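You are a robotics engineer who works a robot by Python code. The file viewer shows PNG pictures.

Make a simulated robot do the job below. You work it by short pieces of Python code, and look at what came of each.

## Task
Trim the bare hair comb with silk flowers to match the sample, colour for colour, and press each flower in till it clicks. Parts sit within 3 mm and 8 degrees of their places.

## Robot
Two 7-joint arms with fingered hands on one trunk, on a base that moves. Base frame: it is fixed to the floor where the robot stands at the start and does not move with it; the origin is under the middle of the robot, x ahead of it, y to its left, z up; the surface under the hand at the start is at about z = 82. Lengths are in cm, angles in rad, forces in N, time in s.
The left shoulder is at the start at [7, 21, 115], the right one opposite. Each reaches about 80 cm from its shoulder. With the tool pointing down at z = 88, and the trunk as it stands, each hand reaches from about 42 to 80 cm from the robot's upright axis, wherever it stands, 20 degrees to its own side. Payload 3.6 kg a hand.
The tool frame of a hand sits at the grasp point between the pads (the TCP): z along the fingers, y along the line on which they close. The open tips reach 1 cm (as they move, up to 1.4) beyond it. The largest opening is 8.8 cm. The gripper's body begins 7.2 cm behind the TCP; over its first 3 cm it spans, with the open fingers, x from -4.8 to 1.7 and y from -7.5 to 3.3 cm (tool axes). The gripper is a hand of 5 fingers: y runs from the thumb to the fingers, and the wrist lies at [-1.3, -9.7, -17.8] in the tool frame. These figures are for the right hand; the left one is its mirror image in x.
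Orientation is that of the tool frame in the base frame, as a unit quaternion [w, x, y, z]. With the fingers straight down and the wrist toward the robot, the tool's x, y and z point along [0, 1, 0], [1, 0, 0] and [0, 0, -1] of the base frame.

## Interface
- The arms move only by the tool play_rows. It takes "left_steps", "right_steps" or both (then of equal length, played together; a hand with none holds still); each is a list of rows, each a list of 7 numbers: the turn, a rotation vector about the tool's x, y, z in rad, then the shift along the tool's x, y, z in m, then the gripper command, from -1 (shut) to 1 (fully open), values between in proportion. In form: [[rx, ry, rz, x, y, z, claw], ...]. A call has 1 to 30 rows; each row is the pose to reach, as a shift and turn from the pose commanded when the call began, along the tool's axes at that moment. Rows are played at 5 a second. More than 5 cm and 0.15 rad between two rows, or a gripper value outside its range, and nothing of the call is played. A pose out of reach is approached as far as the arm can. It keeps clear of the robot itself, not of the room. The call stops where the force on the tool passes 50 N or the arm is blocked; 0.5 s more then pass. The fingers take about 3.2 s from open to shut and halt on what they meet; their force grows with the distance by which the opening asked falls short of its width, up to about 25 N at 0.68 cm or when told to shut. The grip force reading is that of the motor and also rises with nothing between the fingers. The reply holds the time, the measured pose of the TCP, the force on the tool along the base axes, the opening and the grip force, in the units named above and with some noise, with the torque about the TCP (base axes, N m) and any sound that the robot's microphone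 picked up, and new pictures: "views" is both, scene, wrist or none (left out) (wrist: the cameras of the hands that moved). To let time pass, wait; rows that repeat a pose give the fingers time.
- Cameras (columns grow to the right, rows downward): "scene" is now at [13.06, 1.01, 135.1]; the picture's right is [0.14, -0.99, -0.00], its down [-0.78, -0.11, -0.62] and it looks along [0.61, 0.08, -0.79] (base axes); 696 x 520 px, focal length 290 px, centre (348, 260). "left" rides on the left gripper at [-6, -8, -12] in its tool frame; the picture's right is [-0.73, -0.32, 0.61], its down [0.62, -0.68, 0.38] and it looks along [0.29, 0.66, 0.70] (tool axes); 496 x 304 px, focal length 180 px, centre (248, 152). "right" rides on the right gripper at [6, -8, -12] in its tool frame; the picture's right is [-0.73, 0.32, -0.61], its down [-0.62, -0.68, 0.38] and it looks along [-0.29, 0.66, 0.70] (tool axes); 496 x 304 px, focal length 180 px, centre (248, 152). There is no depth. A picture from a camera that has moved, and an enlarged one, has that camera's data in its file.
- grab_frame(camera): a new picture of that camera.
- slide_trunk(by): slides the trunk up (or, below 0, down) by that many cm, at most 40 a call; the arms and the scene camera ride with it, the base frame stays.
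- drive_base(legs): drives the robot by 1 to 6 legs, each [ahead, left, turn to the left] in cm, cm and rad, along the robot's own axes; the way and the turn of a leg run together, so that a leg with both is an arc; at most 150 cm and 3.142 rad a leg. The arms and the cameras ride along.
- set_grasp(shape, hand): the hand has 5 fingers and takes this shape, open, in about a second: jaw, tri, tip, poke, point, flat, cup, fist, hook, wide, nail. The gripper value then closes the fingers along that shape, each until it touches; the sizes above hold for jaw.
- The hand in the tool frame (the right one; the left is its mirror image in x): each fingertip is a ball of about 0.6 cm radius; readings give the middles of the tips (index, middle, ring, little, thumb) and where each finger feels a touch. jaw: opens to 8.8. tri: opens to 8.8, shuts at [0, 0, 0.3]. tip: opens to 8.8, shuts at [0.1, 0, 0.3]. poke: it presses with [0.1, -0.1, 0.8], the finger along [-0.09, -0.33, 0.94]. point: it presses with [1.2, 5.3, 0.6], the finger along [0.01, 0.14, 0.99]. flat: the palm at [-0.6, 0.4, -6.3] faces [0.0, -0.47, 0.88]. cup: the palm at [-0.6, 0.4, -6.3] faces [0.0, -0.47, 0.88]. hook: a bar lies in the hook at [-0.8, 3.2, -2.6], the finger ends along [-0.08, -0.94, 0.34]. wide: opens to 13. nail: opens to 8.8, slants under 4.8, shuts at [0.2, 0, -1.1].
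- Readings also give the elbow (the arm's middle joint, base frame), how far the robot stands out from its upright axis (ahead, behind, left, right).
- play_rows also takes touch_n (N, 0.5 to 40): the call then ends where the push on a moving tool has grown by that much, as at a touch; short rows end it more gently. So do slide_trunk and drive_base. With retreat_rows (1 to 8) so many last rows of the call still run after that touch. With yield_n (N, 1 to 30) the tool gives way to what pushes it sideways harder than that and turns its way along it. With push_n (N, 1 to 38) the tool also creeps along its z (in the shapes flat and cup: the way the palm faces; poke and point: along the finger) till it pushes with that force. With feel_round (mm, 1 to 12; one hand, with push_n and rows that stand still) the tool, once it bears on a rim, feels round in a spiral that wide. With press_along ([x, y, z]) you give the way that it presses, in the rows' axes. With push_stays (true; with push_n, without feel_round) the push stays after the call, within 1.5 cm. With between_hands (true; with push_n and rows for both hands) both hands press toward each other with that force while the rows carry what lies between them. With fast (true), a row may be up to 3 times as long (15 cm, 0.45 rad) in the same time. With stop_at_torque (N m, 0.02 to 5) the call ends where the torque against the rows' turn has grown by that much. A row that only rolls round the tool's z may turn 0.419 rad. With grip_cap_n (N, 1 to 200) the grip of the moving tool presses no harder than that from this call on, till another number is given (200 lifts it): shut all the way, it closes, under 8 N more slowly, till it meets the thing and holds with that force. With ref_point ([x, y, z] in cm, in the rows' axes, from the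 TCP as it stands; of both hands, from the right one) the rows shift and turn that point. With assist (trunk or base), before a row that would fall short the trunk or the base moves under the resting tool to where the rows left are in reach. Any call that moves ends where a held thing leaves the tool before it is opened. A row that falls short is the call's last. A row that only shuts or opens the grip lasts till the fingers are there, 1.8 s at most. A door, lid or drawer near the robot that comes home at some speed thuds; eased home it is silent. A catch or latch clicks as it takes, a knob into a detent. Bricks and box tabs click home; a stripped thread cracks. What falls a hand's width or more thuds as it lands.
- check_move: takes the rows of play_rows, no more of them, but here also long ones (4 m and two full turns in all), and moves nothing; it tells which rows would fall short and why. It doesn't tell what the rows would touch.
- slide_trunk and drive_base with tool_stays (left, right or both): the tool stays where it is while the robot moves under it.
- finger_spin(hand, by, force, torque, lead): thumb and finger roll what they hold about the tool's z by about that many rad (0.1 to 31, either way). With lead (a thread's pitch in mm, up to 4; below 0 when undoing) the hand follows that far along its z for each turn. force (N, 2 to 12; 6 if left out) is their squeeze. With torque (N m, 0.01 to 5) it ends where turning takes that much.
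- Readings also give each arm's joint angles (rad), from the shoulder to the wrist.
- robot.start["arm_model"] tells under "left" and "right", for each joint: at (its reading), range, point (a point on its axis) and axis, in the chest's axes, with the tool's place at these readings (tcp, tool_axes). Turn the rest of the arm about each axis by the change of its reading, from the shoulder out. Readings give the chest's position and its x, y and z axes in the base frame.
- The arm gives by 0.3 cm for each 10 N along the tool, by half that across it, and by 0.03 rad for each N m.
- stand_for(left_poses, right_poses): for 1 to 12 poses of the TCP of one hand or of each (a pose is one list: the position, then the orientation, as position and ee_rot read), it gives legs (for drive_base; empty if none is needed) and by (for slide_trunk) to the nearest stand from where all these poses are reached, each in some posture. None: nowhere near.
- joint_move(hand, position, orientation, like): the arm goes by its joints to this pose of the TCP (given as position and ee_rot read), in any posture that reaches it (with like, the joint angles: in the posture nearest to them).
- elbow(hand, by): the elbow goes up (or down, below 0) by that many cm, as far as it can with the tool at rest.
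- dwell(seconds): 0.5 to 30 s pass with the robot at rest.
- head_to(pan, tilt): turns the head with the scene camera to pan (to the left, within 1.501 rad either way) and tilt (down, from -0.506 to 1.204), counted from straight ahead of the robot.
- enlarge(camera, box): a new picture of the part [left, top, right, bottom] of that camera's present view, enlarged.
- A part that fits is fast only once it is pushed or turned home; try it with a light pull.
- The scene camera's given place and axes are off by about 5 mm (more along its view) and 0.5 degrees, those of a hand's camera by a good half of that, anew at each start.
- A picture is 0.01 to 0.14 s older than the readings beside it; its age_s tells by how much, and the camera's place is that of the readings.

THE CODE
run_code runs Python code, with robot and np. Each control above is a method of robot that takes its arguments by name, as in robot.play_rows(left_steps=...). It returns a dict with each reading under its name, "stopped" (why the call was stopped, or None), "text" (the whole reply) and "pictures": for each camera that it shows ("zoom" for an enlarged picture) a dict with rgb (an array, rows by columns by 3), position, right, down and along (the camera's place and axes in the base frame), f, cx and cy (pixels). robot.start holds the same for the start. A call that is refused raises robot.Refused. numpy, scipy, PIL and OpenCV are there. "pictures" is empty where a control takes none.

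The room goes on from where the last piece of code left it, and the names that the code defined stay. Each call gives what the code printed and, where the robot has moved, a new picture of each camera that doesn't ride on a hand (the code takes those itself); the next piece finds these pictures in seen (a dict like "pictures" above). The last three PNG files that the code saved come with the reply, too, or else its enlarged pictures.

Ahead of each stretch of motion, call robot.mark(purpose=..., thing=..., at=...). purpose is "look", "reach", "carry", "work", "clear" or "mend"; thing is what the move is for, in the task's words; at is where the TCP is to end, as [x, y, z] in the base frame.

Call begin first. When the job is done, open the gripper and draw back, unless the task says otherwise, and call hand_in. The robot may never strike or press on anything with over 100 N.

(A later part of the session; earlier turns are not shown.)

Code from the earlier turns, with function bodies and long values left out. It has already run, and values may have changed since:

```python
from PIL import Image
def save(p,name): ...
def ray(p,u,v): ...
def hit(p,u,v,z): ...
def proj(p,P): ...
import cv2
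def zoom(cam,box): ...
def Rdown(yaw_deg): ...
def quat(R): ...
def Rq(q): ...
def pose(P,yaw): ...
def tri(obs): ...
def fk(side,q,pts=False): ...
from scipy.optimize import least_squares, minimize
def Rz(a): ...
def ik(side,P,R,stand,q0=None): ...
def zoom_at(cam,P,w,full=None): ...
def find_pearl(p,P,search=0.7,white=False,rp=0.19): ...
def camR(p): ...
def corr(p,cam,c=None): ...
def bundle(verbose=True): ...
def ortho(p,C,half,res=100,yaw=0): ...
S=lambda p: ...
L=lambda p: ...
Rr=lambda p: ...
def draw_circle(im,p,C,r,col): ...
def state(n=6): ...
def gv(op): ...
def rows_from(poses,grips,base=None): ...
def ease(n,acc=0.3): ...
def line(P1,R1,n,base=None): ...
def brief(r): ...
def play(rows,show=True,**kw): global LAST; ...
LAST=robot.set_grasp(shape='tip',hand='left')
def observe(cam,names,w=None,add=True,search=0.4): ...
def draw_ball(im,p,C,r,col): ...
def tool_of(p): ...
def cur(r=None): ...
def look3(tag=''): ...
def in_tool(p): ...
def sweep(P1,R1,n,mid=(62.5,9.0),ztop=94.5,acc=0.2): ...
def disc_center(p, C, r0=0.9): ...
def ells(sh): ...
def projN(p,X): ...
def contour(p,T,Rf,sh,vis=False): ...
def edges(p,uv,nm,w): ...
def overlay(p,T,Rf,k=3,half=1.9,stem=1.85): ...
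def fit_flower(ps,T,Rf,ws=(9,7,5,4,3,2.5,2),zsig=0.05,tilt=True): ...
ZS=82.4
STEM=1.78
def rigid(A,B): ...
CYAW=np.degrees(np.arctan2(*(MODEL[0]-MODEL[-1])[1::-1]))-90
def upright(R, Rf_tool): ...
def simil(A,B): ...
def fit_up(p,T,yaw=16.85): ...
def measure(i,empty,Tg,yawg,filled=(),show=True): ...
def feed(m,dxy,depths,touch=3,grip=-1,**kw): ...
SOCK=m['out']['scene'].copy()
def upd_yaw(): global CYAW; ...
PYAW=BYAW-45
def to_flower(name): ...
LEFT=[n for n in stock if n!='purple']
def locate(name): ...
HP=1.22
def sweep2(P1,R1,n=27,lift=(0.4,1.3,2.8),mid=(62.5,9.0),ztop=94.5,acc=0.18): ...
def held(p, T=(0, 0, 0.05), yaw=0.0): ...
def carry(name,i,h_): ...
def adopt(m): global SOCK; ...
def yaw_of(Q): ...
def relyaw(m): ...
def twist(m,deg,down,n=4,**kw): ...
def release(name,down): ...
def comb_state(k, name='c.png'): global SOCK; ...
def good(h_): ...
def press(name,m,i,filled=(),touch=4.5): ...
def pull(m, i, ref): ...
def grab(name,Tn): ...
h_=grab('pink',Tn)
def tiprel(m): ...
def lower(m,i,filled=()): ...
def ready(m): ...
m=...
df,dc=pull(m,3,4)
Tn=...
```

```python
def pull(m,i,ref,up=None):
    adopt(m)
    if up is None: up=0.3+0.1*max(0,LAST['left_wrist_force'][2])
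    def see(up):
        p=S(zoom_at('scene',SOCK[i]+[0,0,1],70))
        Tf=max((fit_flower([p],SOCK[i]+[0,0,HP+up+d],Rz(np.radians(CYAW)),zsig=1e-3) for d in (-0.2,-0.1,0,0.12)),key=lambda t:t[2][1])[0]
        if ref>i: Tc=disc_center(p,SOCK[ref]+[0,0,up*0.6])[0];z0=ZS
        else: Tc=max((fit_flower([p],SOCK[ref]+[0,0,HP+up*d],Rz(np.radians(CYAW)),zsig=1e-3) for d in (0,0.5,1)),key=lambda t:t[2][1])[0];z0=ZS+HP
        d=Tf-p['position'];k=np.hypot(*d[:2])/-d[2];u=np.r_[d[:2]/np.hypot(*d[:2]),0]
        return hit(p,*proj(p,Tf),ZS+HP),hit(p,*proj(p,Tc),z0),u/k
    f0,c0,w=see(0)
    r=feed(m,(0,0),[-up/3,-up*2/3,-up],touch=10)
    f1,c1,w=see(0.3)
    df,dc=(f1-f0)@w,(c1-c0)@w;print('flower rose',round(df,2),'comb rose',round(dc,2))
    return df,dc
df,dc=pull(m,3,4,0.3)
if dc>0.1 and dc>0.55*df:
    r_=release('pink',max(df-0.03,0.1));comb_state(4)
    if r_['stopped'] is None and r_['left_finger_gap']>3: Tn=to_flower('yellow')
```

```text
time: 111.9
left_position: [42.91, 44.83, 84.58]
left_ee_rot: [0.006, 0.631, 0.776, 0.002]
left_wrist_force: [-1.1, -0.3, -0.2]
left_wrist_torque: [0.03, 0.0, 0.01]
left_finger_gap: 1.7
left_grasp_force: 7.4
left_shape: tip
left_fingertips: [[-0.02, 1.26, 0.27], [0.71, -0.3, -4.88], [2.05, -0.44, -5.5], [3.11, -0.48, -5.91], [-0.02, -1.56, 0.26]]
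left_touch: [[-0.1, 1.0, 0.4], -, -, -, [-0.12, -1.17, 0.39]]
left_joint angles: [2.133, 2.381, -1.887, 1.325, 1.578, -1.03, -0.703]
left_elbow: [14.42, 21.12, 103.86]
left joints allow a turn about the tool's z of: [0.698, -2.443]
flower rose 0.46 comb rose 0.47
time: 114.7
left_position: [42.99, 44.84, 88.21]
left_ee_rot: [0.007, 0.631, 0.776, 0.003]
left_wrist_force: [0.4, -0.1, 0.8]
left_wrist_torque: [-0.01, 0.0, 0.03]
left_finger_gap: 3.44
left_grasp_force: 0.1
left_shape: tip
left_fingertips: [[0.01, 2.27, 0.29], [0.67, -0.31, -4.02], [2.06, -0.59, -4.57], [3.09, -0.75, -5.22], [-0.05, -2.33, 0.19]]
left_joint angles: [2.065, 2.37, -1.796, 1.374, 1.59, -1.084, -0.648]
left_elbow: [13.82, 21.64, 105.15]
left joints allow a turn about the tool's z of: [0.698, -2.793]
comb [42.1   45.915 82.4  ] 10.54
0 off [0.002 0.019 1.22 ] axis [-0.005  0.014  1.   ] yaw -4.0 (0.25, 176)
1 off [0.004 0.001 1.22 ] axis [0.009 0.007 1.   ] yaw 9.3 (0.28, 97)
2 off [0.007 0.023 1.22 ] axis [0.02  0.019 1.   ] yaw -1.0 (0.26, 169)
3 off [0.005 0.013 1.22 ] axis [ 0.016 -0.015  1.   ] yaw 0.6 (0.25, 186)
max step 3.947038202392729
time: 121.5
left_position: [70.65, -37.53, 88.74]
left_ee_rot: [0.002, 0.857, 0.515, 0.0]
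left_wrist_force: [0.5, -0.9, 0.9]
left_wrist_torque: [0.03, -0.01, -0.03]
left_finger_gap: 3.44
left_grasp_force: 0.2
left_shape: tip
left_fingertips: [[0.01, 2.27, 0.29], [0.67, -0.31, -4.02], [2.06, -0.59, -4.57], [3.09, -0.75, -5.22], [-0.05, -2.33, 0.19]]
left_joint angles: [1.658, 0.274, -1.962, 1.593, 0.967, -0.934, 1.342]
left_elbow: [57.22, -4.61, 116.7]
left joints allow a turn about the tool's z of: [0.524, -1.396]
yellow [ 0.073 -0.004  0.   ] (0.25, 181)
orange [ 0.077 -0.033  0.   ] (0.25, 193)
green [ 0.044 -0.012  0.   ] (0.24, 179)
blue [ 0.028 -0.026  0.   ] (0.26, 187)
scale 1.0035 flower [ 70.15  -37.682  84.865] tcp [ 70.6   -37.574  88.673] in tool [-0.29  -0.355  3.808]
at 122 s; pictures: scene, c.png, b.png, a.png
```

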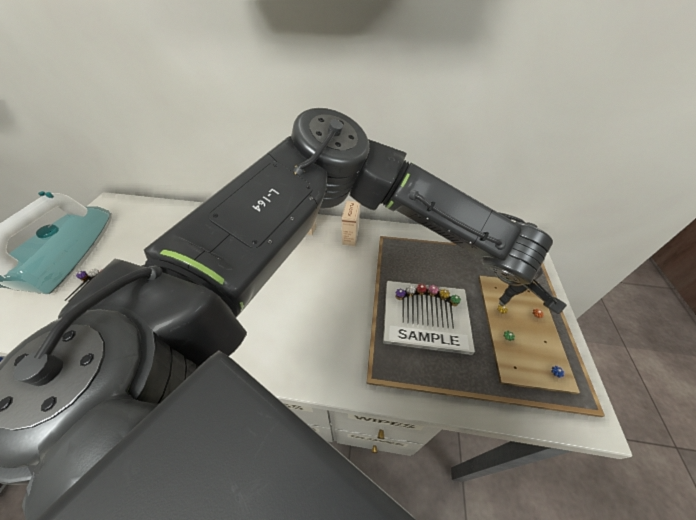

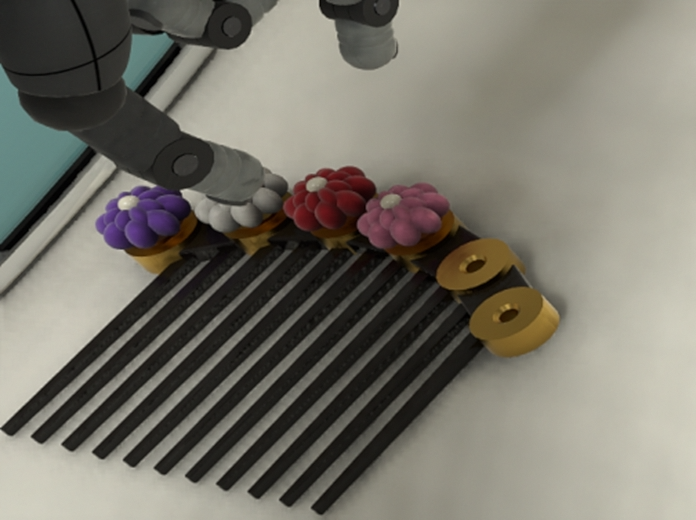

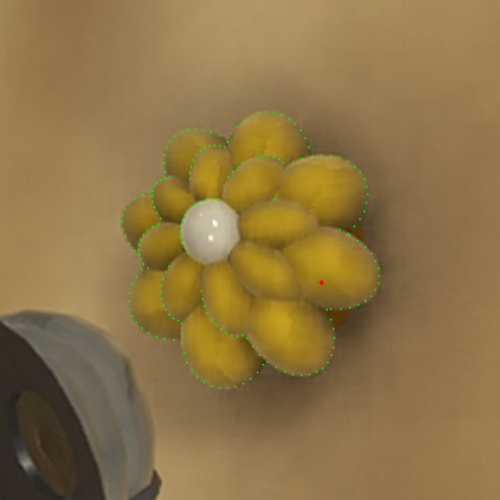

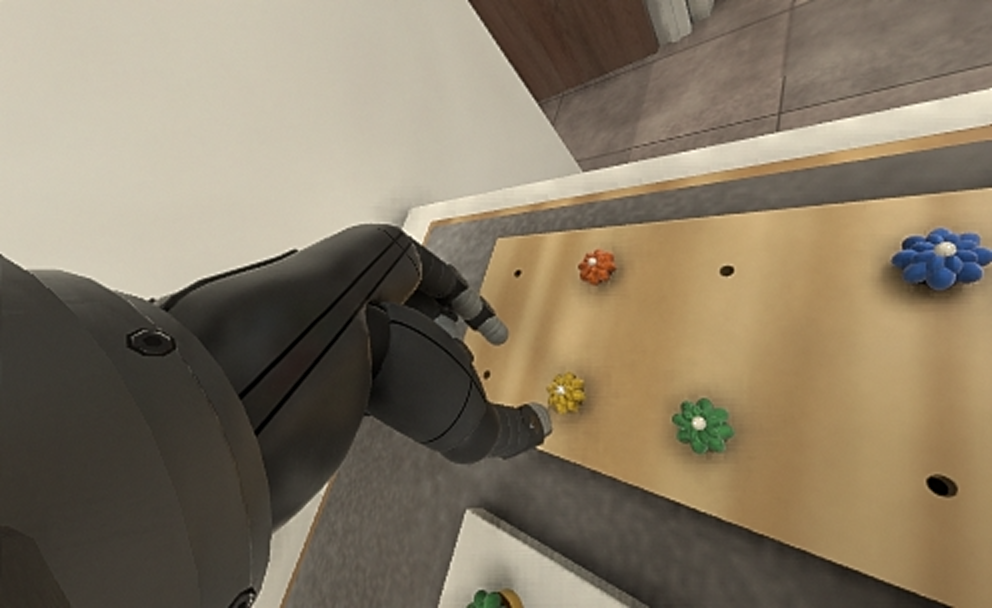

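```python
def carry(name,i,h_):
    robot.mark(purpose='carry',thing=name+' silk flower',at=[float(SOCK[i][0]),float(SOCK[i][1]),83.8])
    rows=rows_from(sweep2([*SOCK[i][:2],87.8],Rdown(CYAW),n=25),-1)
    ck=robot.check_move(left_steps=rows)
    if not ck['text'].startswith('every row is in reach'): print(ck['text']);return None
    play(rows)
    if name in LEFT: LEFT.remove(name)
    return measure(i,list(range(i,6)),h_[0],np.degrees(np.arctan2(h_[1][0,0],h_[1][1,0])),filled=[])
h_=grab('yellow',Tn)
if good(h_): m=carry('yellow',4,h_);relyaw(m)
```

```text
down None [70.17, -37.72, 84.9] [0.4, -0.2, 0.3] None
pearl [-0.097 -0.113  0.051] stem dir [-0.001 -0.017  1.   ] yaw -0.2 (0.24, 191)
time: 125.8
left_position: [70.05, -37.68, 85.2]
left_ee_rot: [0.002, 0.857, 0.515, 0.0]
left_wrist_force: [1.2, -0.2, 1.5]
left_mean force: [0.88, 0.5, 0.73]
left_wrist_torque: [0.0, 0.02, 0.0]
left_finger_gap: 1.49
left_grasp_force: 7.0
left_shape: tip
left_fingertips: [[-0.14, 1.32, 0.49], [0.67, -0.18, -4.78], [2.14, -0.6, -5.13], [2.99, -0.6, -5.67], [0.06, -1.59, 0.2]]
left_touch: [[-0.09, 0.92, 0.36], -, -, -, [-0.11, -1.23, 0.17]]
left_joint angles: [1.587, 0.253, -1.993, 1.566, 0.876, -0.906, 1.398]
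left_elbow: [56.96, -5.18, 114.97]
left joints allow a turn about the tool's z of: [0.524, -1.396]
pearl [-0.128 -0.16   0.186] stem dir [0.043 0.019 0.999] yaw -1.7 (0.23, 153)
max step 4.24
time: 132.6
left_position: [43.12, 42.45, 88.75]
left_ee_rot: [-0.005, 0.641, 0.768, 0.001]
left_wrist_force: [-0.2, -0.7, 0.7]
left_wrist_torque: [0.0, -0.01, -0.02]
left_finger_gap: 1.49
left_grasp_force: 6.6
left_shape: tip
left_fingertips: [[0.04, 1.23, 0.39], [0.79, -0.19, -4.91], [2.07, -0.41, -5.47], [3.05, -0.49, -5.86], [-0.07, -1.6, 0.32]]
left_touch: [[-0.11, 0.91, 0.37], -, -, -, [-0.21, -1.19, 0.18]]
left_joint angles: [2.059, 2.424, -1.787, 1.513, 1.527, -1.101, -0.579]
left_elbow: [12.57, 20.93, 105.22]
left joints allow a turn about the tool's z of: [0.873, -3.142]
pearl [-0.16  -0.183  0.192] stem dir [0.033 0.011 0.999] yaw 0.8 (0.23, 156)
left n 2 comb shift [-0.092 -0.02   0.095] turn 0.07 res 0.007
scene n 2 comb shift [-0.003 -0.01  -0.   ] turn -0.07 res 0.004
pearl rel. socket: hand cam [ 0.    -0.201  5.996]
scene cam [ 0.02  -0.286  5.996] (0.25, 162) stereo [ 0.061 -0.137  5.885] miss [-0.005 -0.001]
axis [ 0.001 -0.043  0.999] [-0.007 -0.012  1.   ] TIP rel [-0.002 -0.124  4.218] stereo [ 0.059 -0.06   4.107]
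flower yaw 11.07 comb 10.61 rel 0.46
at 133 s; pictures: scene, c.png, a.png, b.png
```

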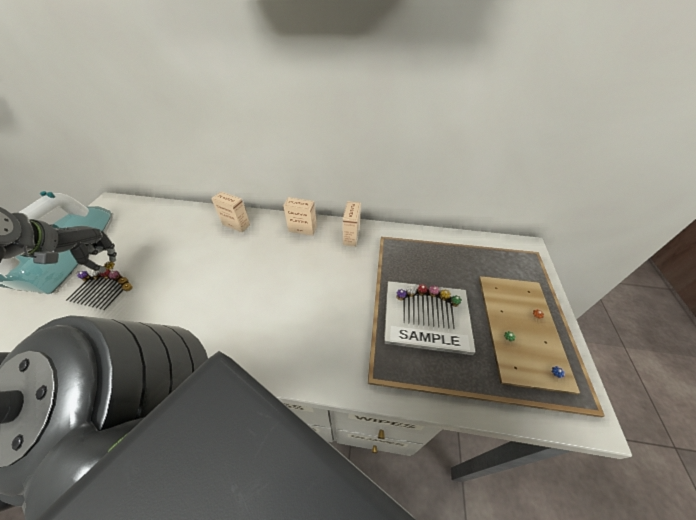

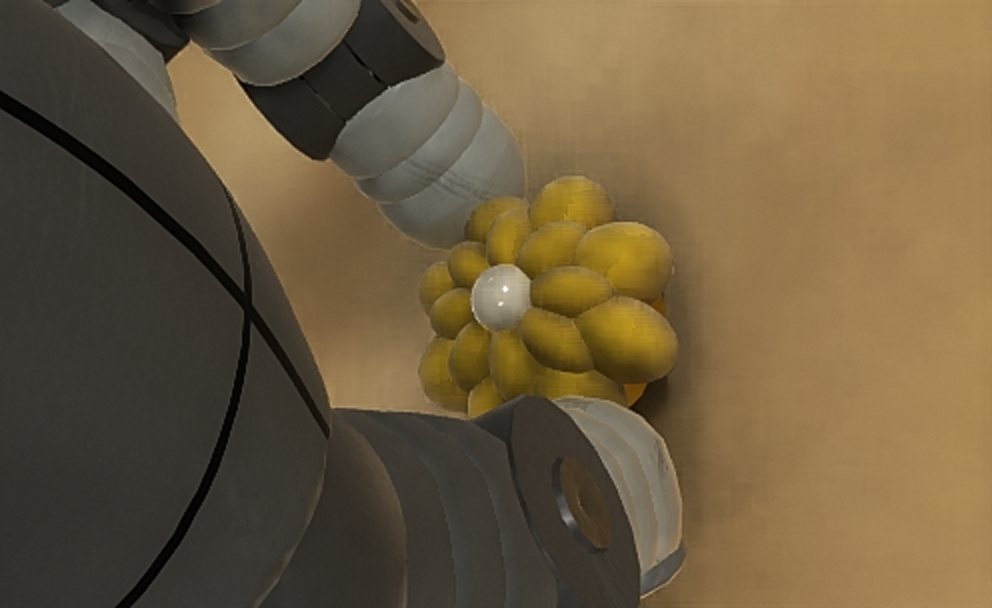

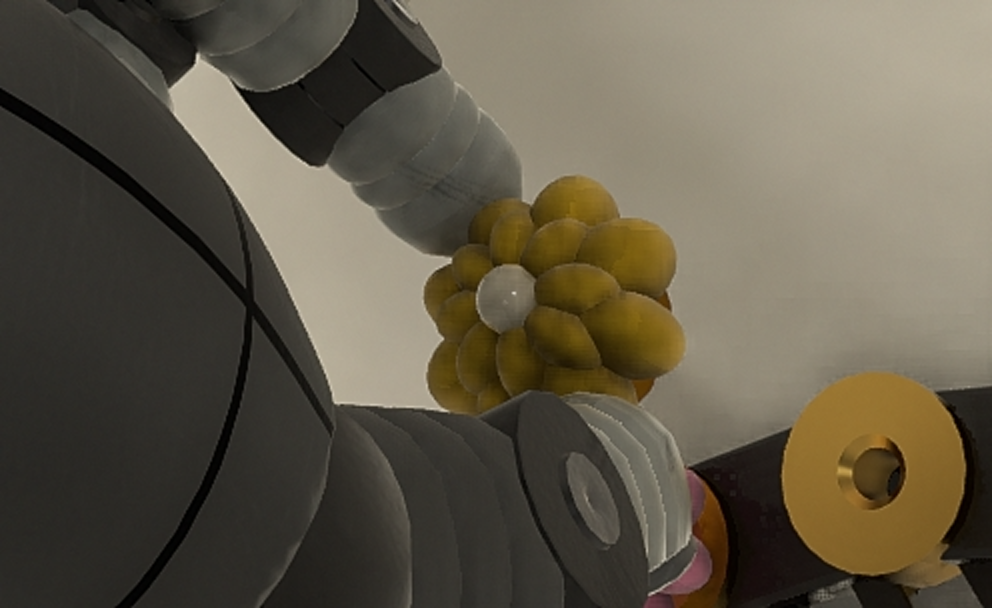

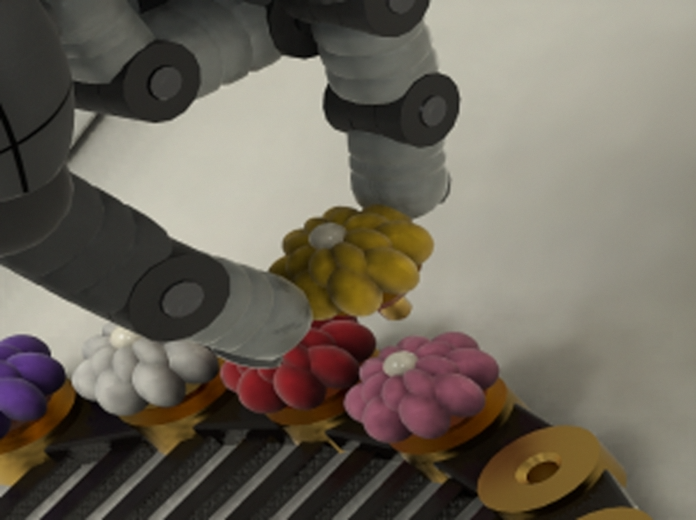

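```python
m=lower(m,4)
if ready(m): m=press('yellow',m,4);relyaw(m)
```

```text
time: 134.7
left_position: [42.98, 42.7, 84.93]
left_ee_rot: [0.009, 0.641, 0.767, -0.013]
left_wrist_force: [-0.6, 0.7, -0.9]
left_wrist_torque: [-0.01, -0.03, -0.02]
left_finger_gap: 1.48
left_grasp_force: 7.5
left_shape: tip
left_fingertips: [[0.03, 1.23, 0.37], [0.79, -0.19, -4.91], [2.07, -0.41, -5.47], [3.05, -0.49, -5.86], [-0.04, -1.57, 0.19]]
left_touch: [[-0.11, 0.88, 0.38], -, -, -, [-0.11, -1.16, 0.22]]
left_joint angles: [2.122, 2.412, -1.881, 1.41, 1.56, -1.066, -0.658]
left_elbow: [13.84, 21.1, 103.73]
left joints allow a turn about the tool's z of: [0.873, -2.618]
pearl [-0.137 -0.168  0.187] stem dir [0.037 0.    0.999] yaw 0.1 (0.24, 157)
left n 1 comb shift [-0.184  0.12   0.   ] turn -0.0 res 0.0
scene n 1 comb shift [ 0.018  0.013 -0.   ] turn 0.0 res 0.0
pearl rel. socket: hand cam [0.06  0.101 2.37 ]
scene cam [ 0.086 -0.044  2.369] (0.25, 163) stereo [0.165 0.203 2.175] miss [-0.021 -0.007]
axis [ 0.009 -0.007  1.   ] [-0.007 -0.006  1.   ] TIP rel [0.045 0.113 0.59 ] stereo [0.15  0.215 0.395]
at 135 s; pictures: scene, a.png, b.png
```

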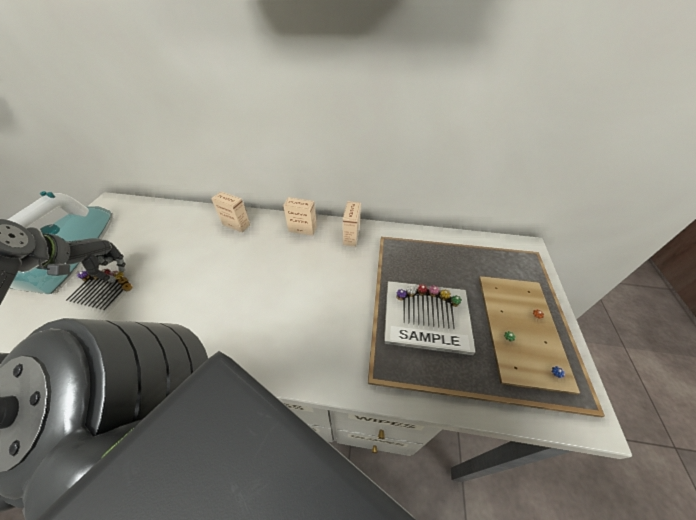

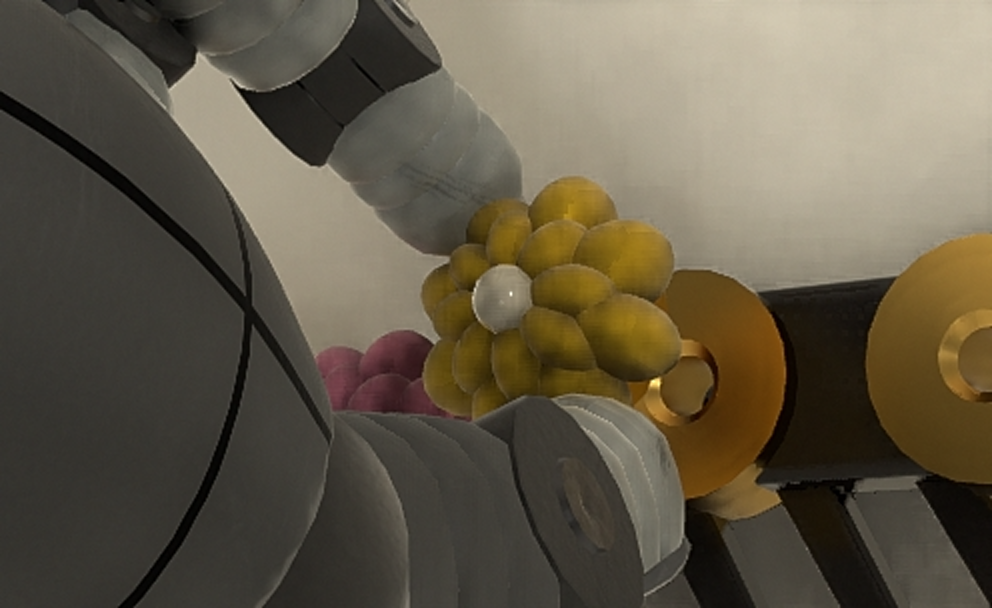

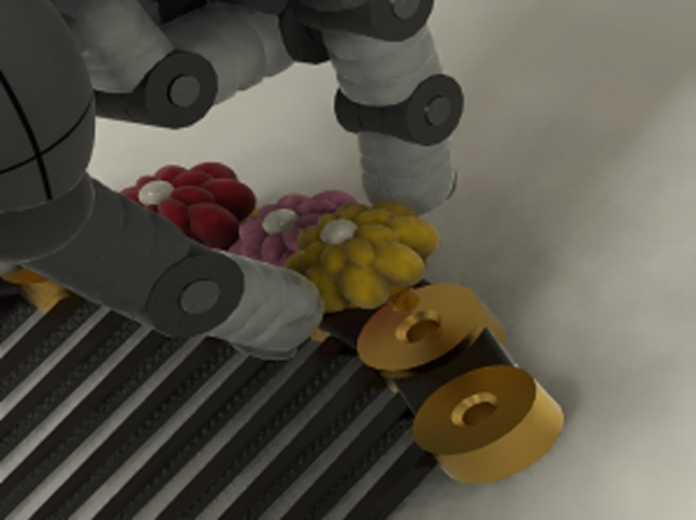

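```python
def measure(i,empty,Tg,yawg,filled=(),show=True):
    P,R=cur();fl=L(robot.grab_frame(camera='left')['pictures']['left']);fs=S(robot.grab_frame(camera='scene')['pictures']['scene'])
    zl=zoom('left',[215,160,298,211]);T,Rf=held(zl,Tg,yawg)
    zs=zoom_at('scene',(SOCK.mean(0)+P)/2,90,fs)
    out={}
    for cam in ('left','scene'):
        A=[];B=[];o=(fl if cam=='left' else fs)['position']
        for j in empty:
            p=L(zoom_at('left',SOCK[j],82,fl)) if cam=='left' else S(zs)
            c,r_,n=disc_center(p,SOCK[j])
            if n>45: A.append(SOCK[j]);B.append(c)
        for j in (range(i) if cam=='scene' else ()):
            Tj,Rj,q=fit_flower([S(zs)],SOCK[j]+[0.005,0.018,HP],Rz(np.radians(CYAW+[-4,9,-1,0,0][j])),zsig=1e-3,tilt=False)
            if q[1]>125 and q[0]<0.35: A.append(SOCK[j]+[0.005,0.018,HP]);B.append(Tj)
        if not A: print(cam,'sees no reference');continue
        A=np.array(A);B=np.array(B);c0=SOCK.mean(0)
        tf=lambda x,X:(X-c0)@Rz(x[3]).T+c0+x[:3]
        def f(x):
            X=tf(x,A);Y=o+(X-o)*((B[:,2]-o[2])/(X[:,2]-o[2]))[:,None]
            return np.r_[(Y-B)[:,:2].ravel()/0.008,(x[2]-0.09)/0.06 if cam=='left' else x[2]/0.005,x[3]/0.02]
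        sol=least_squares(f,np.zeros(4));out[cam]=tf(sol.x,SOCK)
        print(cam,'n',len(A),'comb shift',sol.x[:3],'turn',round(np.degrees(sol.x[3]),2),'res',(np.abs(sol.fun[:-2]).max()*0.008).round(3))
    Tl=P+R@T;Tw,Rw,q=fit_flower([S(zs)],Tl+(out['scene'][i]-out['left'][i] if len(out)==2 else [0.13,0,-0.09]),R@Rf,zsig=0.01)
    rel=Tl-out.get('left',SOCK+[-0.13,0,0.09])[i];print('pearl rel. socket: hand cam',rel)
    rs_=None
    if 'scene' in out:
        rs_=Tw-out['scene'][i];d1=Tl-fl['position'];d2=Tw-fs['position'];d1/=d1[2];d2/=d2[2]
        dz=np.linalg.lstsq((d1-d2)[:2,None],(rs_-rel)[:2]-d2[:2]*(rs_-rel)[2],rcond=None)[0][0]
        st=rel+d1*dz;print('scene cam',rs_,q,'stereo',st,'miss',(rs_+d2*(st[2]-rs_[2])-st)[:2])
    else: st=rel
    ax=(R@Rf)[:,2];print('axis',ax,Rw[:,2],'TIP rel',rel-STEM*ax,'stereo',st-STEM*ax)
    if show:
        Image.fromarray(cv2.resize(zl['rgb'],None,fx=2,fy=2,interpolation=cv2.INTER_CUBIC)).save('a.png');save(zoom_at('scene',P-[0,0,1],50,fs),'b.png')
    return dict(P=P,R=R,T=T,Rf=Rf,rel=rel,st=st,ax=ax,out=out,yaw=np.degrees(np.arctan2(Rf[0,0],Rf[1,0])),zl=zl,zs=zs,Tl=Tl,Tw=Tw,rs=rs_,fl=fl,fs=fs)
m=measure(4,[5],m['T'],m['yaw'])
print('own disc',disc_center(L(m['zl']),m['out']['left'][4]),m['out']['left'][4])
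if ready(m): m=press('yellow',m,4);relyaw(m)
```

```text
pearl [-0.139 -0.165  0.185] stem dir [ 0.039 -0.005  0.999] yaw 0.0 (0.17, 161)
left n 1 comb shift [-0.221  0.096  0.09 ] turn 0.0 res 0.0
scene n 2 comb shift [ 0.008  0.008 -0.   ] turn 0.1 res 0.001
pearl rel. socket: hand cam [0.101 0.125 2.281]
scene cam [0.117 0.068 2.281] (0.26, 163) stereo [0.143 0.166 2.202] miss [-0.003 -0.001]
axis [ 0.015 -0.008  1.   ] [-0.006 -0.007  1.   ] TIP rel [0.074 0.139 0.501] stereo [0.117 0.18  0.423]
own disc (array([42.71 , 42.516, 82.49 ]), np.float64(0.8953874071846408), np.int64(42)) [42.717 42.511 82.49 ]
flower yaw 10.25 comb 10.46 rel -0.22
tip [0.114 0.155 0.442] turn 0 depth 1.32
time: 137.5
left_position: [42.91, 42.42, 83.98]
left_ee_rot: [0.009, 0.641, 0.767, -0.013]
left_wrist_force: [0.0, -0.3, 1.4]
left_wrist_torque: [0.03, 0.01, -0.01]
left_finger_gap: 1.57
left_grasp_force: 7.4
left_shape: tip
left_fingertips: [[0.03, 1.23, 0.37], [0.79, -0.19, -4.91], [2.07, -0.41, -5.47], [3.05, -0.49, -5.86], [-0.07, -1.59, 0.22]]
left_touch: [[-0.13, 0.91, 0.42], -, -, -, [-0.05, -1.22, 0.18]]
left_joint angles: [2.133, 2.423, -1.904, 1.408, 1.557, -1.047, -0.667]
left_elbow: [13.39, 20.95, 103.41]
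left joints allow a turn about the tool's z of: [0.873, -2.618]
heard: snap
stopped in row 10 (left hand): the force on the tool changed by as much as was asked; the commanded pose now lies on the row's line, as far along as the tool got
pearl [-0.116 -0.153  0.17 ] stem dir [ 0.04  -0.002  0.999] yaw -0.6 (0.24, 160)
left n 1 comb shift [-0.124 -0.037  0.09 ] turn -0.0 res 0.0
scene n 3 comb shift [-0.016 -0.063 -0.001] turn -0.34 res 0.01
pearl rel. socket: hand cam [-0.006 -0.028  1.284]
scene cam [-0.007 -0.072  1.284] (0.26, 165) stereo [0.024 0.001 1.228] miss [-0.014 -0.005]
axis [ 0.012 -0.01   1.   ] [ 0.021 -0.002  1.   ] TIP rel [-0.027 -0.01  -0.496] stereo [ 0.003  0.02  -0.552]
flower yaw 9.49 comb 10.56 rel -1.08
at 137 s; pictures: scene, a.png, b.png
```

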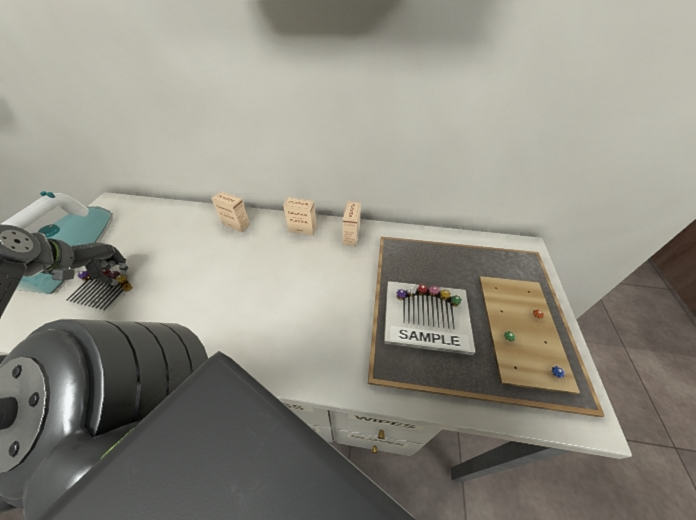

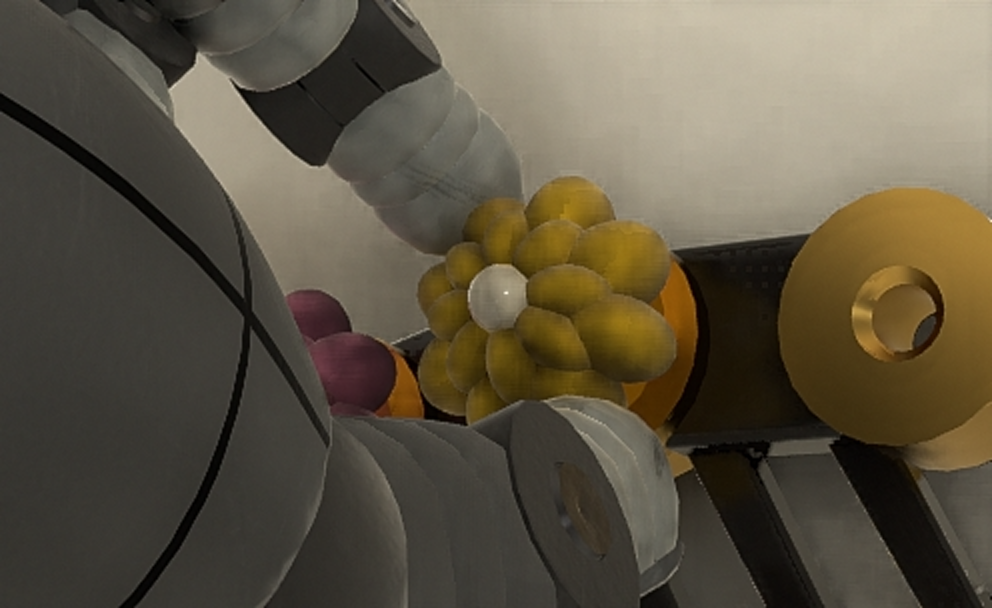

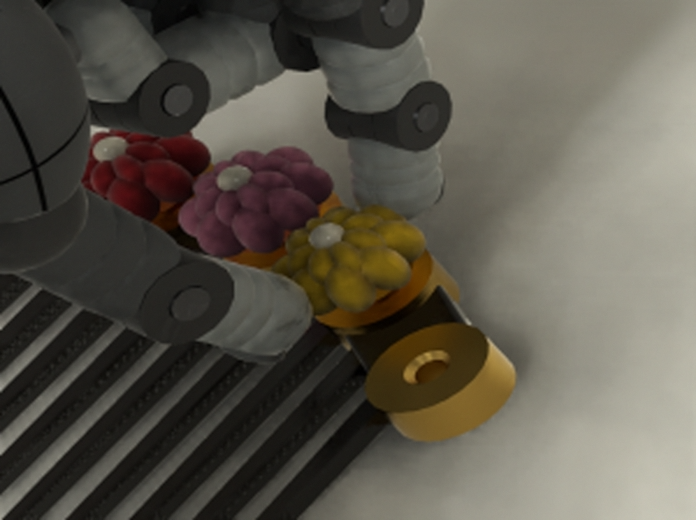

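```python
def comb_state(k,name='c.png'):
    global SOCK
    zs=zoom_at('scene',SOCK.mean(0)+[0,0,0.5],84);save(zs,name);p=S(zs);A=[];B=[];F=[]
    for j in range(6):
        if j>=k: A.append(SOCK[j]);B.append(disc_center(p,SOCK[j])[0]);continue
        T,Rf,q=max((fit_flower([p],SOCK[j]+[dx,dy,HP],Rz(np.radians(CYAW+[-4,9,-1,0,0,0][j])),zsig=1e-3) for dx,dy in ((0,0),(.15,0),(-.15,0),(0,.2),(0,-.2),(.3,0),(-.3,0))),key=lambda t:t[2][1])
        F.append((T,Rf,q))
        if q[1]>125: A.append(SOCK[j]);B.append(T-[0.005,0.018,HP])
    fn,th=rigid(np.array(A),np.array(B));SOCK=fn(SOCK);upd_yaw();print('comb',SOCK.mean(0),round(CYAW,2))
    for j,(T,Rf,q) in enumerate(F): print(j,'off',(T-SOCK[j]),'axis',Rf[:,2],'yaw',round(np.degrees(np.arctan2(Rf[1,0],Rf[0,0]))-CYAW,1),q)
df,dc=pull(m,4,5,0.5)
if dc>0.1 and dc>0.55*df:
    r_=release('yellow',max(df-0.03,0.1));comb_state(5)
    if r_['stopped'] is None and r_['left_finger_gap']>3: Tn=to_flower('green')
```

```text
time: 138.7
left_position: [43.03, 42.53, 84.41]
left_ee_rot: [0.009, 0.641, 0.767, -0.013]
left_wrist_force: [-0.3, -0.3, 0.1]
left_wrist_torque: [0.0, 0.02, 0.01]
left_finger_gap: 1.57
left_grasp_force: 7.1
left_shape: tip
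left_fingertips: [[0.03, 1.23, 0.37], [0.79, -0.19, -4.91], [2.07, -0.41, -5.47], [3.05, -0.49, -5.86], [-0.07, -1.59, 0.22]]
left_touch: [[-0.08, 0.9, 0.37], -, -, -, [-0.17, -1.13, 0.16]]
left_joint angles: [2.126, 2.421, -1.897, 1.415, 1.557, -1.052, -0.658]
left_elbow: [13.5, 20.89, 103.44]
left joints allow a turn about the tool's z of: [0.873, -2.618]
flower rose 0.36 comb rose 0.35
time: 141.8
left_position: [42.75, 42.42, 88.01]
left_ee_rot: [0.012, 0.642, 0.767, -0.014]
left_wrist_force: [-0.3, 0.5, 0.5]
left_wrist_torque: [0.01, 0.0, 0.02]
left_finger_gap: 3.34
left_grasp_force: 0.0
left_shape: tip
left_fingertips: [[0.01, 2.28, 0.42], [0.78, -0.3, -4.07], [2.07, -0.52, -4.69], [3.09, -0.72, -5.16], [-0.06, -2.31, 0.2]]
left_joint angles: [2.063, 2.409, -1.805, 1.456, 1.585, -1.11, -0.613]
left_elbow: [13.02, 21.31, 105.24]
left joints allow a turn about the tool's z of: [0.873, -3.142]
comb [42.101 45.844 82.4  ] 10.09
0 off [0.003 0.02  1.22 ] axis [-0.01   0.011  1.   ] yaw -4.3 (0.26, 164)
1 off [ 0.119 -0.086  1.22 ] axis [0.123 0.25  0.96 ] yaw 12.0 (0.66, 67)
2 off [0.017 0.019 1.22 ] axis [0.02  0.011 1.   ] yaw -0.5 (0.26, 121)
3 off [0.008 0.018 1.22 ] axis [ 0.014 -0.008  1.   ] yaw 0.6 (0.25, 167)
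4 off [0.006 0.01  1.22 ] axis [ 0.021 -0.006  1.   ] yaw -0.5 (0.25, 175)
max step 3.9399869871621362
time: 148.7
left_position: [64.47, -39.61, 88.26]
left_ee_rot: [-0.003, 0.858, 0.513, 0.0]
left_wrist_force: [0.3, 0.3, -0.6]
left_wrist_torque: [0.0, -0.01, -0.02]
left_finger_gap: 3.34
left_grasp_force: 0.2
left_shape: tip
left_fingertips: [[0.01, 2.28, 0.42], [0.78, -0.3, -4.07], [2.07, -0.52, -4.69], [3.09, -0.72, -5.16], [-0.06, -2.31, 0.2]]
left_joint angles: [1.634, 0.22, -1.936, 1.742, 0.876, -1.077, 1.51]
left_elbow: [56.8, -6.44, 116.41]
left joints allow a turn about the tool's z of: [0.698, -1.396]
green [ 0.007 -0.003  0.   ] (0.24, 177)
blue [-0.002  0.005  0.   ] (0.01, 193)
scale 0.9996 flower [ 64.378 -39.414  84.804] tcp [ 64.424 -39.674  88.225] in tool [ 0.199 -0.152  3.422]
at 149 s; pictures: scene, c.png, b.png, a.png
```

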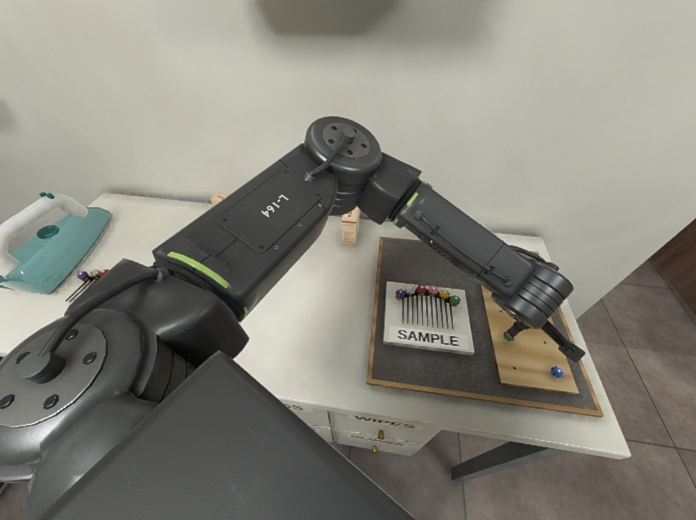

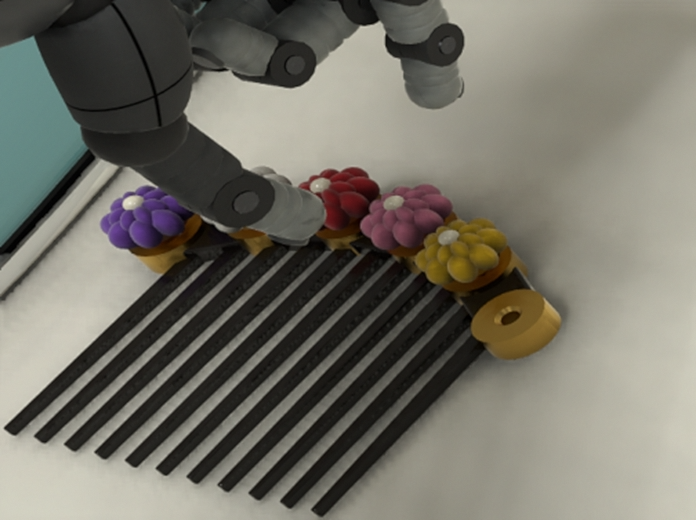

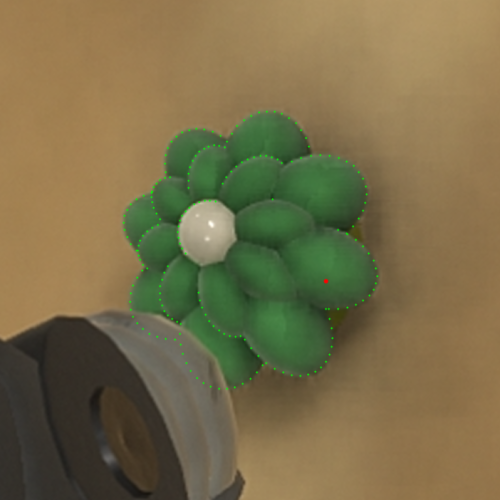

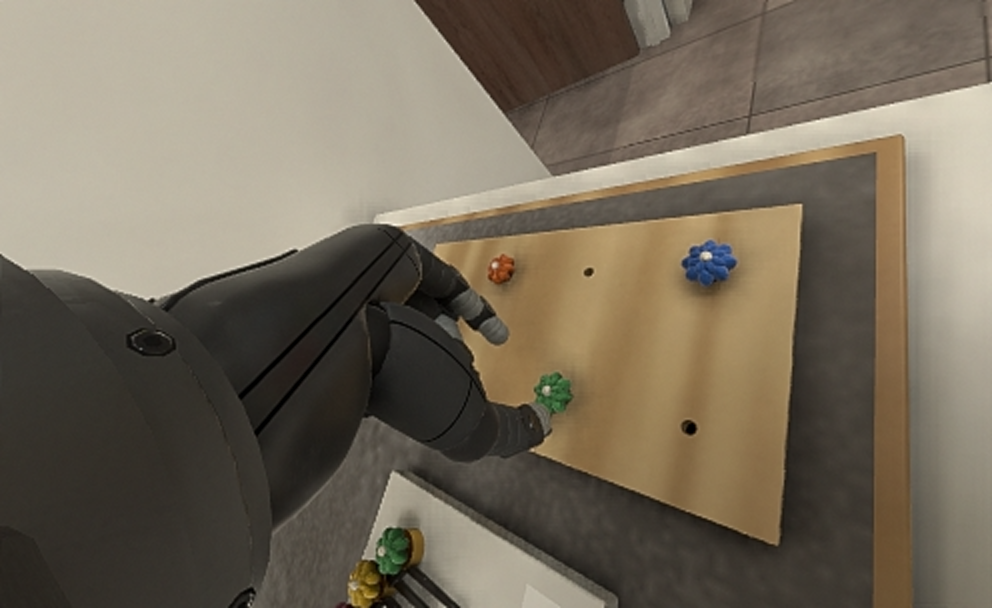

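```python
h_=grab('green',Tn)
if good(h_): m=carry('green',5,h_);relyaw(m)
```

```text
down None [64.36, -39.31, 85.2] [-0.5, -0.4, -0.4] None
pearl [-0.044 -0.018  0.174] stem dir [-0.002 -0.     1.   ] yaw 0.1 (0.23, 197)
time: 152.6
left_position: [64.38, -39.3, 85.18]
left_ee_rot: [-0.003, 0.858, 0.513, 0.0]
left_wrist_force: [1.3, 0.3, 0.1]
left_mean force: [0.45, -0.15, -0.07]
left_wrist_torque: [0.04, 0.0, 0.01]
left_finger_gap: 1.61
left_grasp_force: 7.5
left_shape: tip
left_fingertips: [[0.04, 1.23, 0.41], [0.72, -0.28, -4.64], [2.02, -0.71, -5.16], [2.93, -0.59, -5.68], [0.05, -1.62, 0.12]]
left_touch: [[-0.08, 0.97, 0.43], -, -, -, [-0.1, -1.18, 0.23]]
left_joint angles: [1.583, 0.209, -1.981, 1.716, 0.808, -1.044, 1.548]
left_elbow: [56.97, -6.34, 114.39]
left joints allow a turn about the tool's z of: [0.698, -1.396]
pearl [-0.079 -0.146  0.153] stem dir [0.024 0.015 1.   ] yaw -1.4 (0.23, 158)
max step 4.24
time: 159.5
left_position: [41.62, 40.11, 87.38]
left_ee_rot: [0.003, 0.64, 0.768, -0.002]
left_wrist_force: [0.3, -0.1, -0.3]
left_wrist_torque: [-0.01, 0.01, 0.01]
left_finger_gap: 1.39
left_grasp_force: 6.8
left_shape: tip
left_fingertips: [[-0.09, 1.22, 0.47], [0.71, -0.19, -4.93], [2.07, -0.33, -5.53], [3.09, -0.48, -5.87], [-0.06, -1.59, 0.33]]
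left_touch: [[-0.1, 0.88, 0.38], -, -, -, [-0.21, -1.22, 0.34]]
left_joint angles: [1.981, 2.498, -1.826, 1.62, 1.573, -1.019, -0.55]
left_elbow: [10.24, 19.61, 105.59]
left joints allow a turn about the tool's z of: [1.047, -3.316]
pearl [-0.139 -0.183  0.147] stem dir [0.02 0.02 1.  ] yaw -0.8 (0.22, 165)
left n 1 comb shift [-0.172 -0.092  0.09 ] turn -0.0 res 0.0
scene n 2 comb shift [-0.011  0.008 -0.   ] turn -0.01 res 0.006
pearl rel. socket: hand cam [-0.523 -0.215  4.714]
scene cam [-0.499 -0.244  4.715] (0.26, 150) stereo [-0.497 -0.188  4.666] miss [0.012 0.005]
axis [-0.019 -0.015  1.   ] [-0.033 -0.001  0.999] TIP rel [-0.49  -0.188  2.935] stereo [-0.464 -0.161  2.887]
flower yaw 9.54 comb 10.09 rel -0.55
at 160 s; pictures: scene, c.png, a.png, b.png
```

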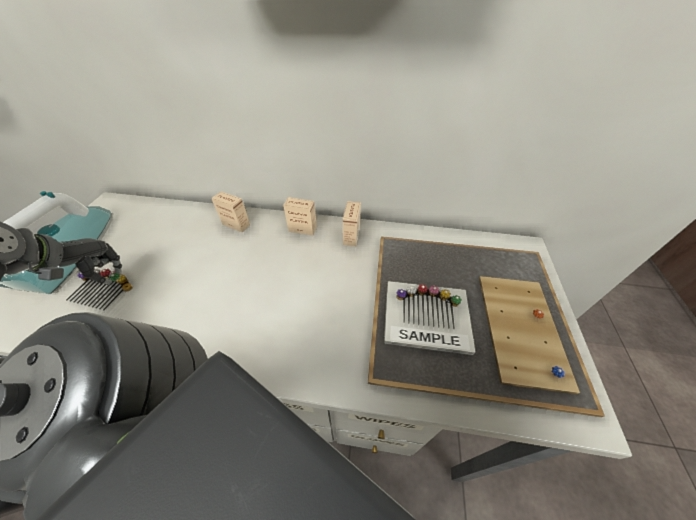

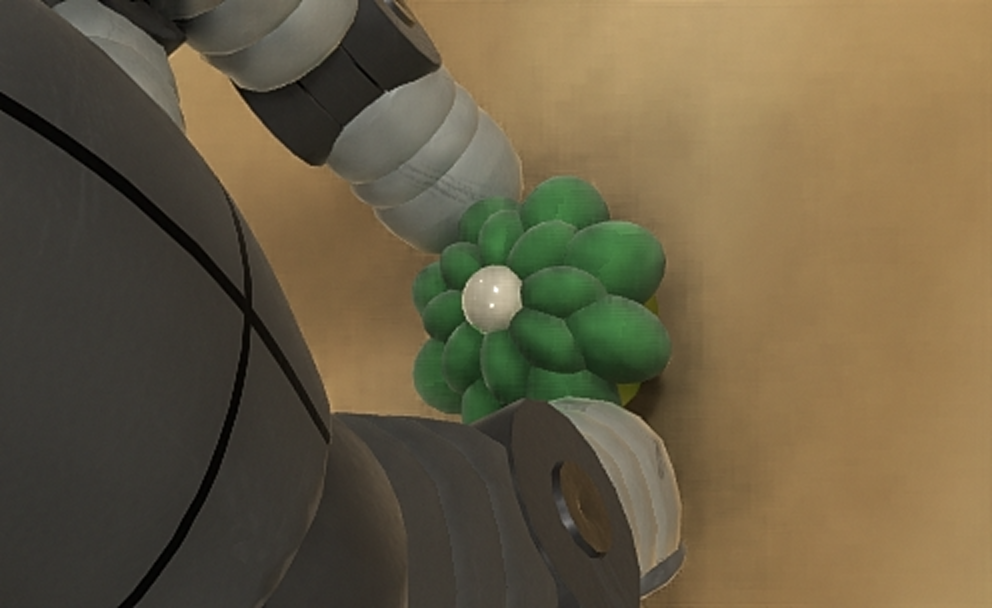

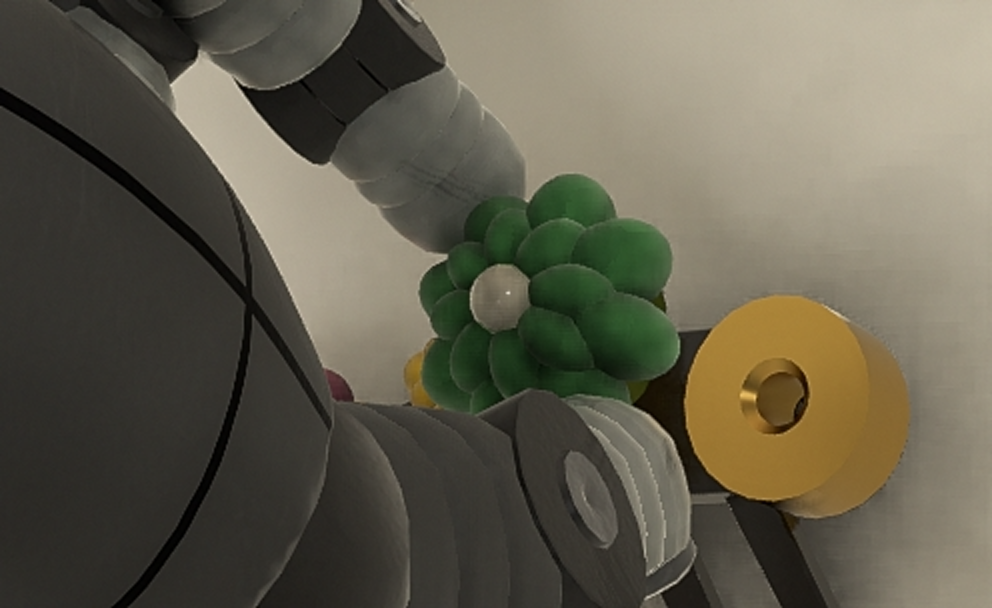

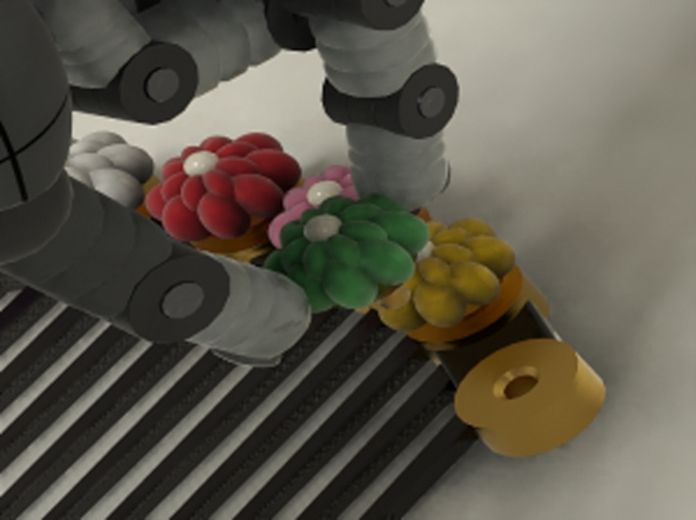

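```python
prevL=m['out']['left'].copy()
m=lower(m,5)
def rim_fit(p,C,arcs):
    # socket centre from the visible parts of its rim and of its chamfer
    C=np.array(C,float);best=None
    th=np.concatenate([np.radians(np.linspace(a0,a1,30)) for r_,a0,a1 in arcs]);rr_=np.repeat([a_[0] for a_ in arcs],30)
    O=np.c_[rr_*np.cos(th),rr_*np.sin(th),0*th];Tg=np.c_[-np.sin(th),np.cos(th),0*th]*0.01
    for dx in (-.15,0,.15):
      for dy in (-.15,0,.15):
        x=np.array([dx,dy])
        for w in (8,5,3,2):
            uv=projN(p,C+np.r_[x,0]+O);tg=projN(p,C+np.r_[x,0]+O+Tg)-uv;nm=np.c_[tg[:,1],-tg[:,0]];nm/=np.linalg.norm(nm,axis=1)[:,None]
            t_,ok=edges(p,uv,nm,w)
            if ok.sum()<4: break
            sol=least_squares(lambda x:((projN(p,C+np.r_[x,0]+O)-t_)*nm).sum(1)[ok],x,loss='cauchy',f_scale=max(.5,w/4));x=sol.x
        else:
            sc=(np.abs(sol.fun)<0.7).sum()
            if best is None or sc>best[1]: best=(C+np.r_[x,0],sc)
    return best
p=L(m['zl']);c,sc=rim_fit(p,prevL[5],[(0.9,-190,-30),(0.315,-190,-60)]);print(c,sc,prevL[5])
im=cv2.resize(p['rgb'],None,fx=2,fy=2,interpolation=cv2.INTER_CUBIC);p2=dict(p,f=p['f']*2,cx=p['cx']*2,cy=p['cy']*2)
draw_circle(im,p2,c,0.9,(255,0,0));draw_circle(im,p2,c,0.315,(255,0,0));Image.fromarray(im).save('c.png')
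rel=m['Tl']-c;rs_=m['rs'];d1=m['Tl']-m['fl']['position'];d2=m['Tw']-m['fs']['position'];d1/=d1[2];d2/=d2[2]
dz=np.linalg.lstsq((d1-d2)[:2,None],(rs_-rel)[:2]-d2[:2]*(rs_-rel)[2],rcond=None)[0][0];st=rel+d1*dz
print('rel',rel,'stereo',st,'miss',(rs_+d2*(st[2]-rs_[2])-st)[:2])
```

```text
time: 161.4
left_position: [42.04, 39.99, 84.95]
left_ee_rot: [-0.001, 0.64, 0.768, -0.012]
left_wrist_force: [0.4, -0.2, -0.3]
left_wrist_torque: [0.01, 0.02, 0.0]
left_finger_gap: 1.39
left_grasp_force: 7.2
left_shape: tip
left_fingertips: [[-0.09, 1.22, 0.47], [0.71, -0.19, -4.93], [2.07, -0.33, -5.53], [3.09, -0.48, -5.87], [-0.06, -1.59, 0.33]]
left_touch: [[-0.1, 0.88, 0.42], -, -, -, [-0.24, -1.16, 0.29]]
left_joint angles: [2.012, 2.473, -1.897, 1.567, 1.562, -0.986, -0.567]
left_elbow: [10.93, 20.1, 104.98]
left joints allow a turn about the tool's z of: [1.047, -3.316]
pearl [-0.146 -0.186  0.14 ] stem dir [0.027 0.019 0.999] yaw -0.6 (0.24, 159)
left sees no reference
scene n 2 comb shift [-0.007 -0.011 -0.   ] turn -0.09 res 0.003
pearl rel. socket: hand cam [-0.084  0.084  2.329]
scene cam [-0.054 -0.178  2.329] (0.26, 151) stereo [0.109 0.282 1.962] miss [-0.059 -0.022]
axis [ 0.003 -0.013  1.   ] [-0.034 -0.008  0.999] TIP rel [-0.089  0.107  0.549] stereo [0.104 0.305 0.182]
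[41.952 40.245 82.49 ] 41 [41.935 39.957 82.49 ]
rel [-0.071 -0.105  2.329] stereo [-0.016 -0.048  2.224] miss [-0.009 -0.003]
at 161 s; pictures: scene, a.png, b.png, c.png
```

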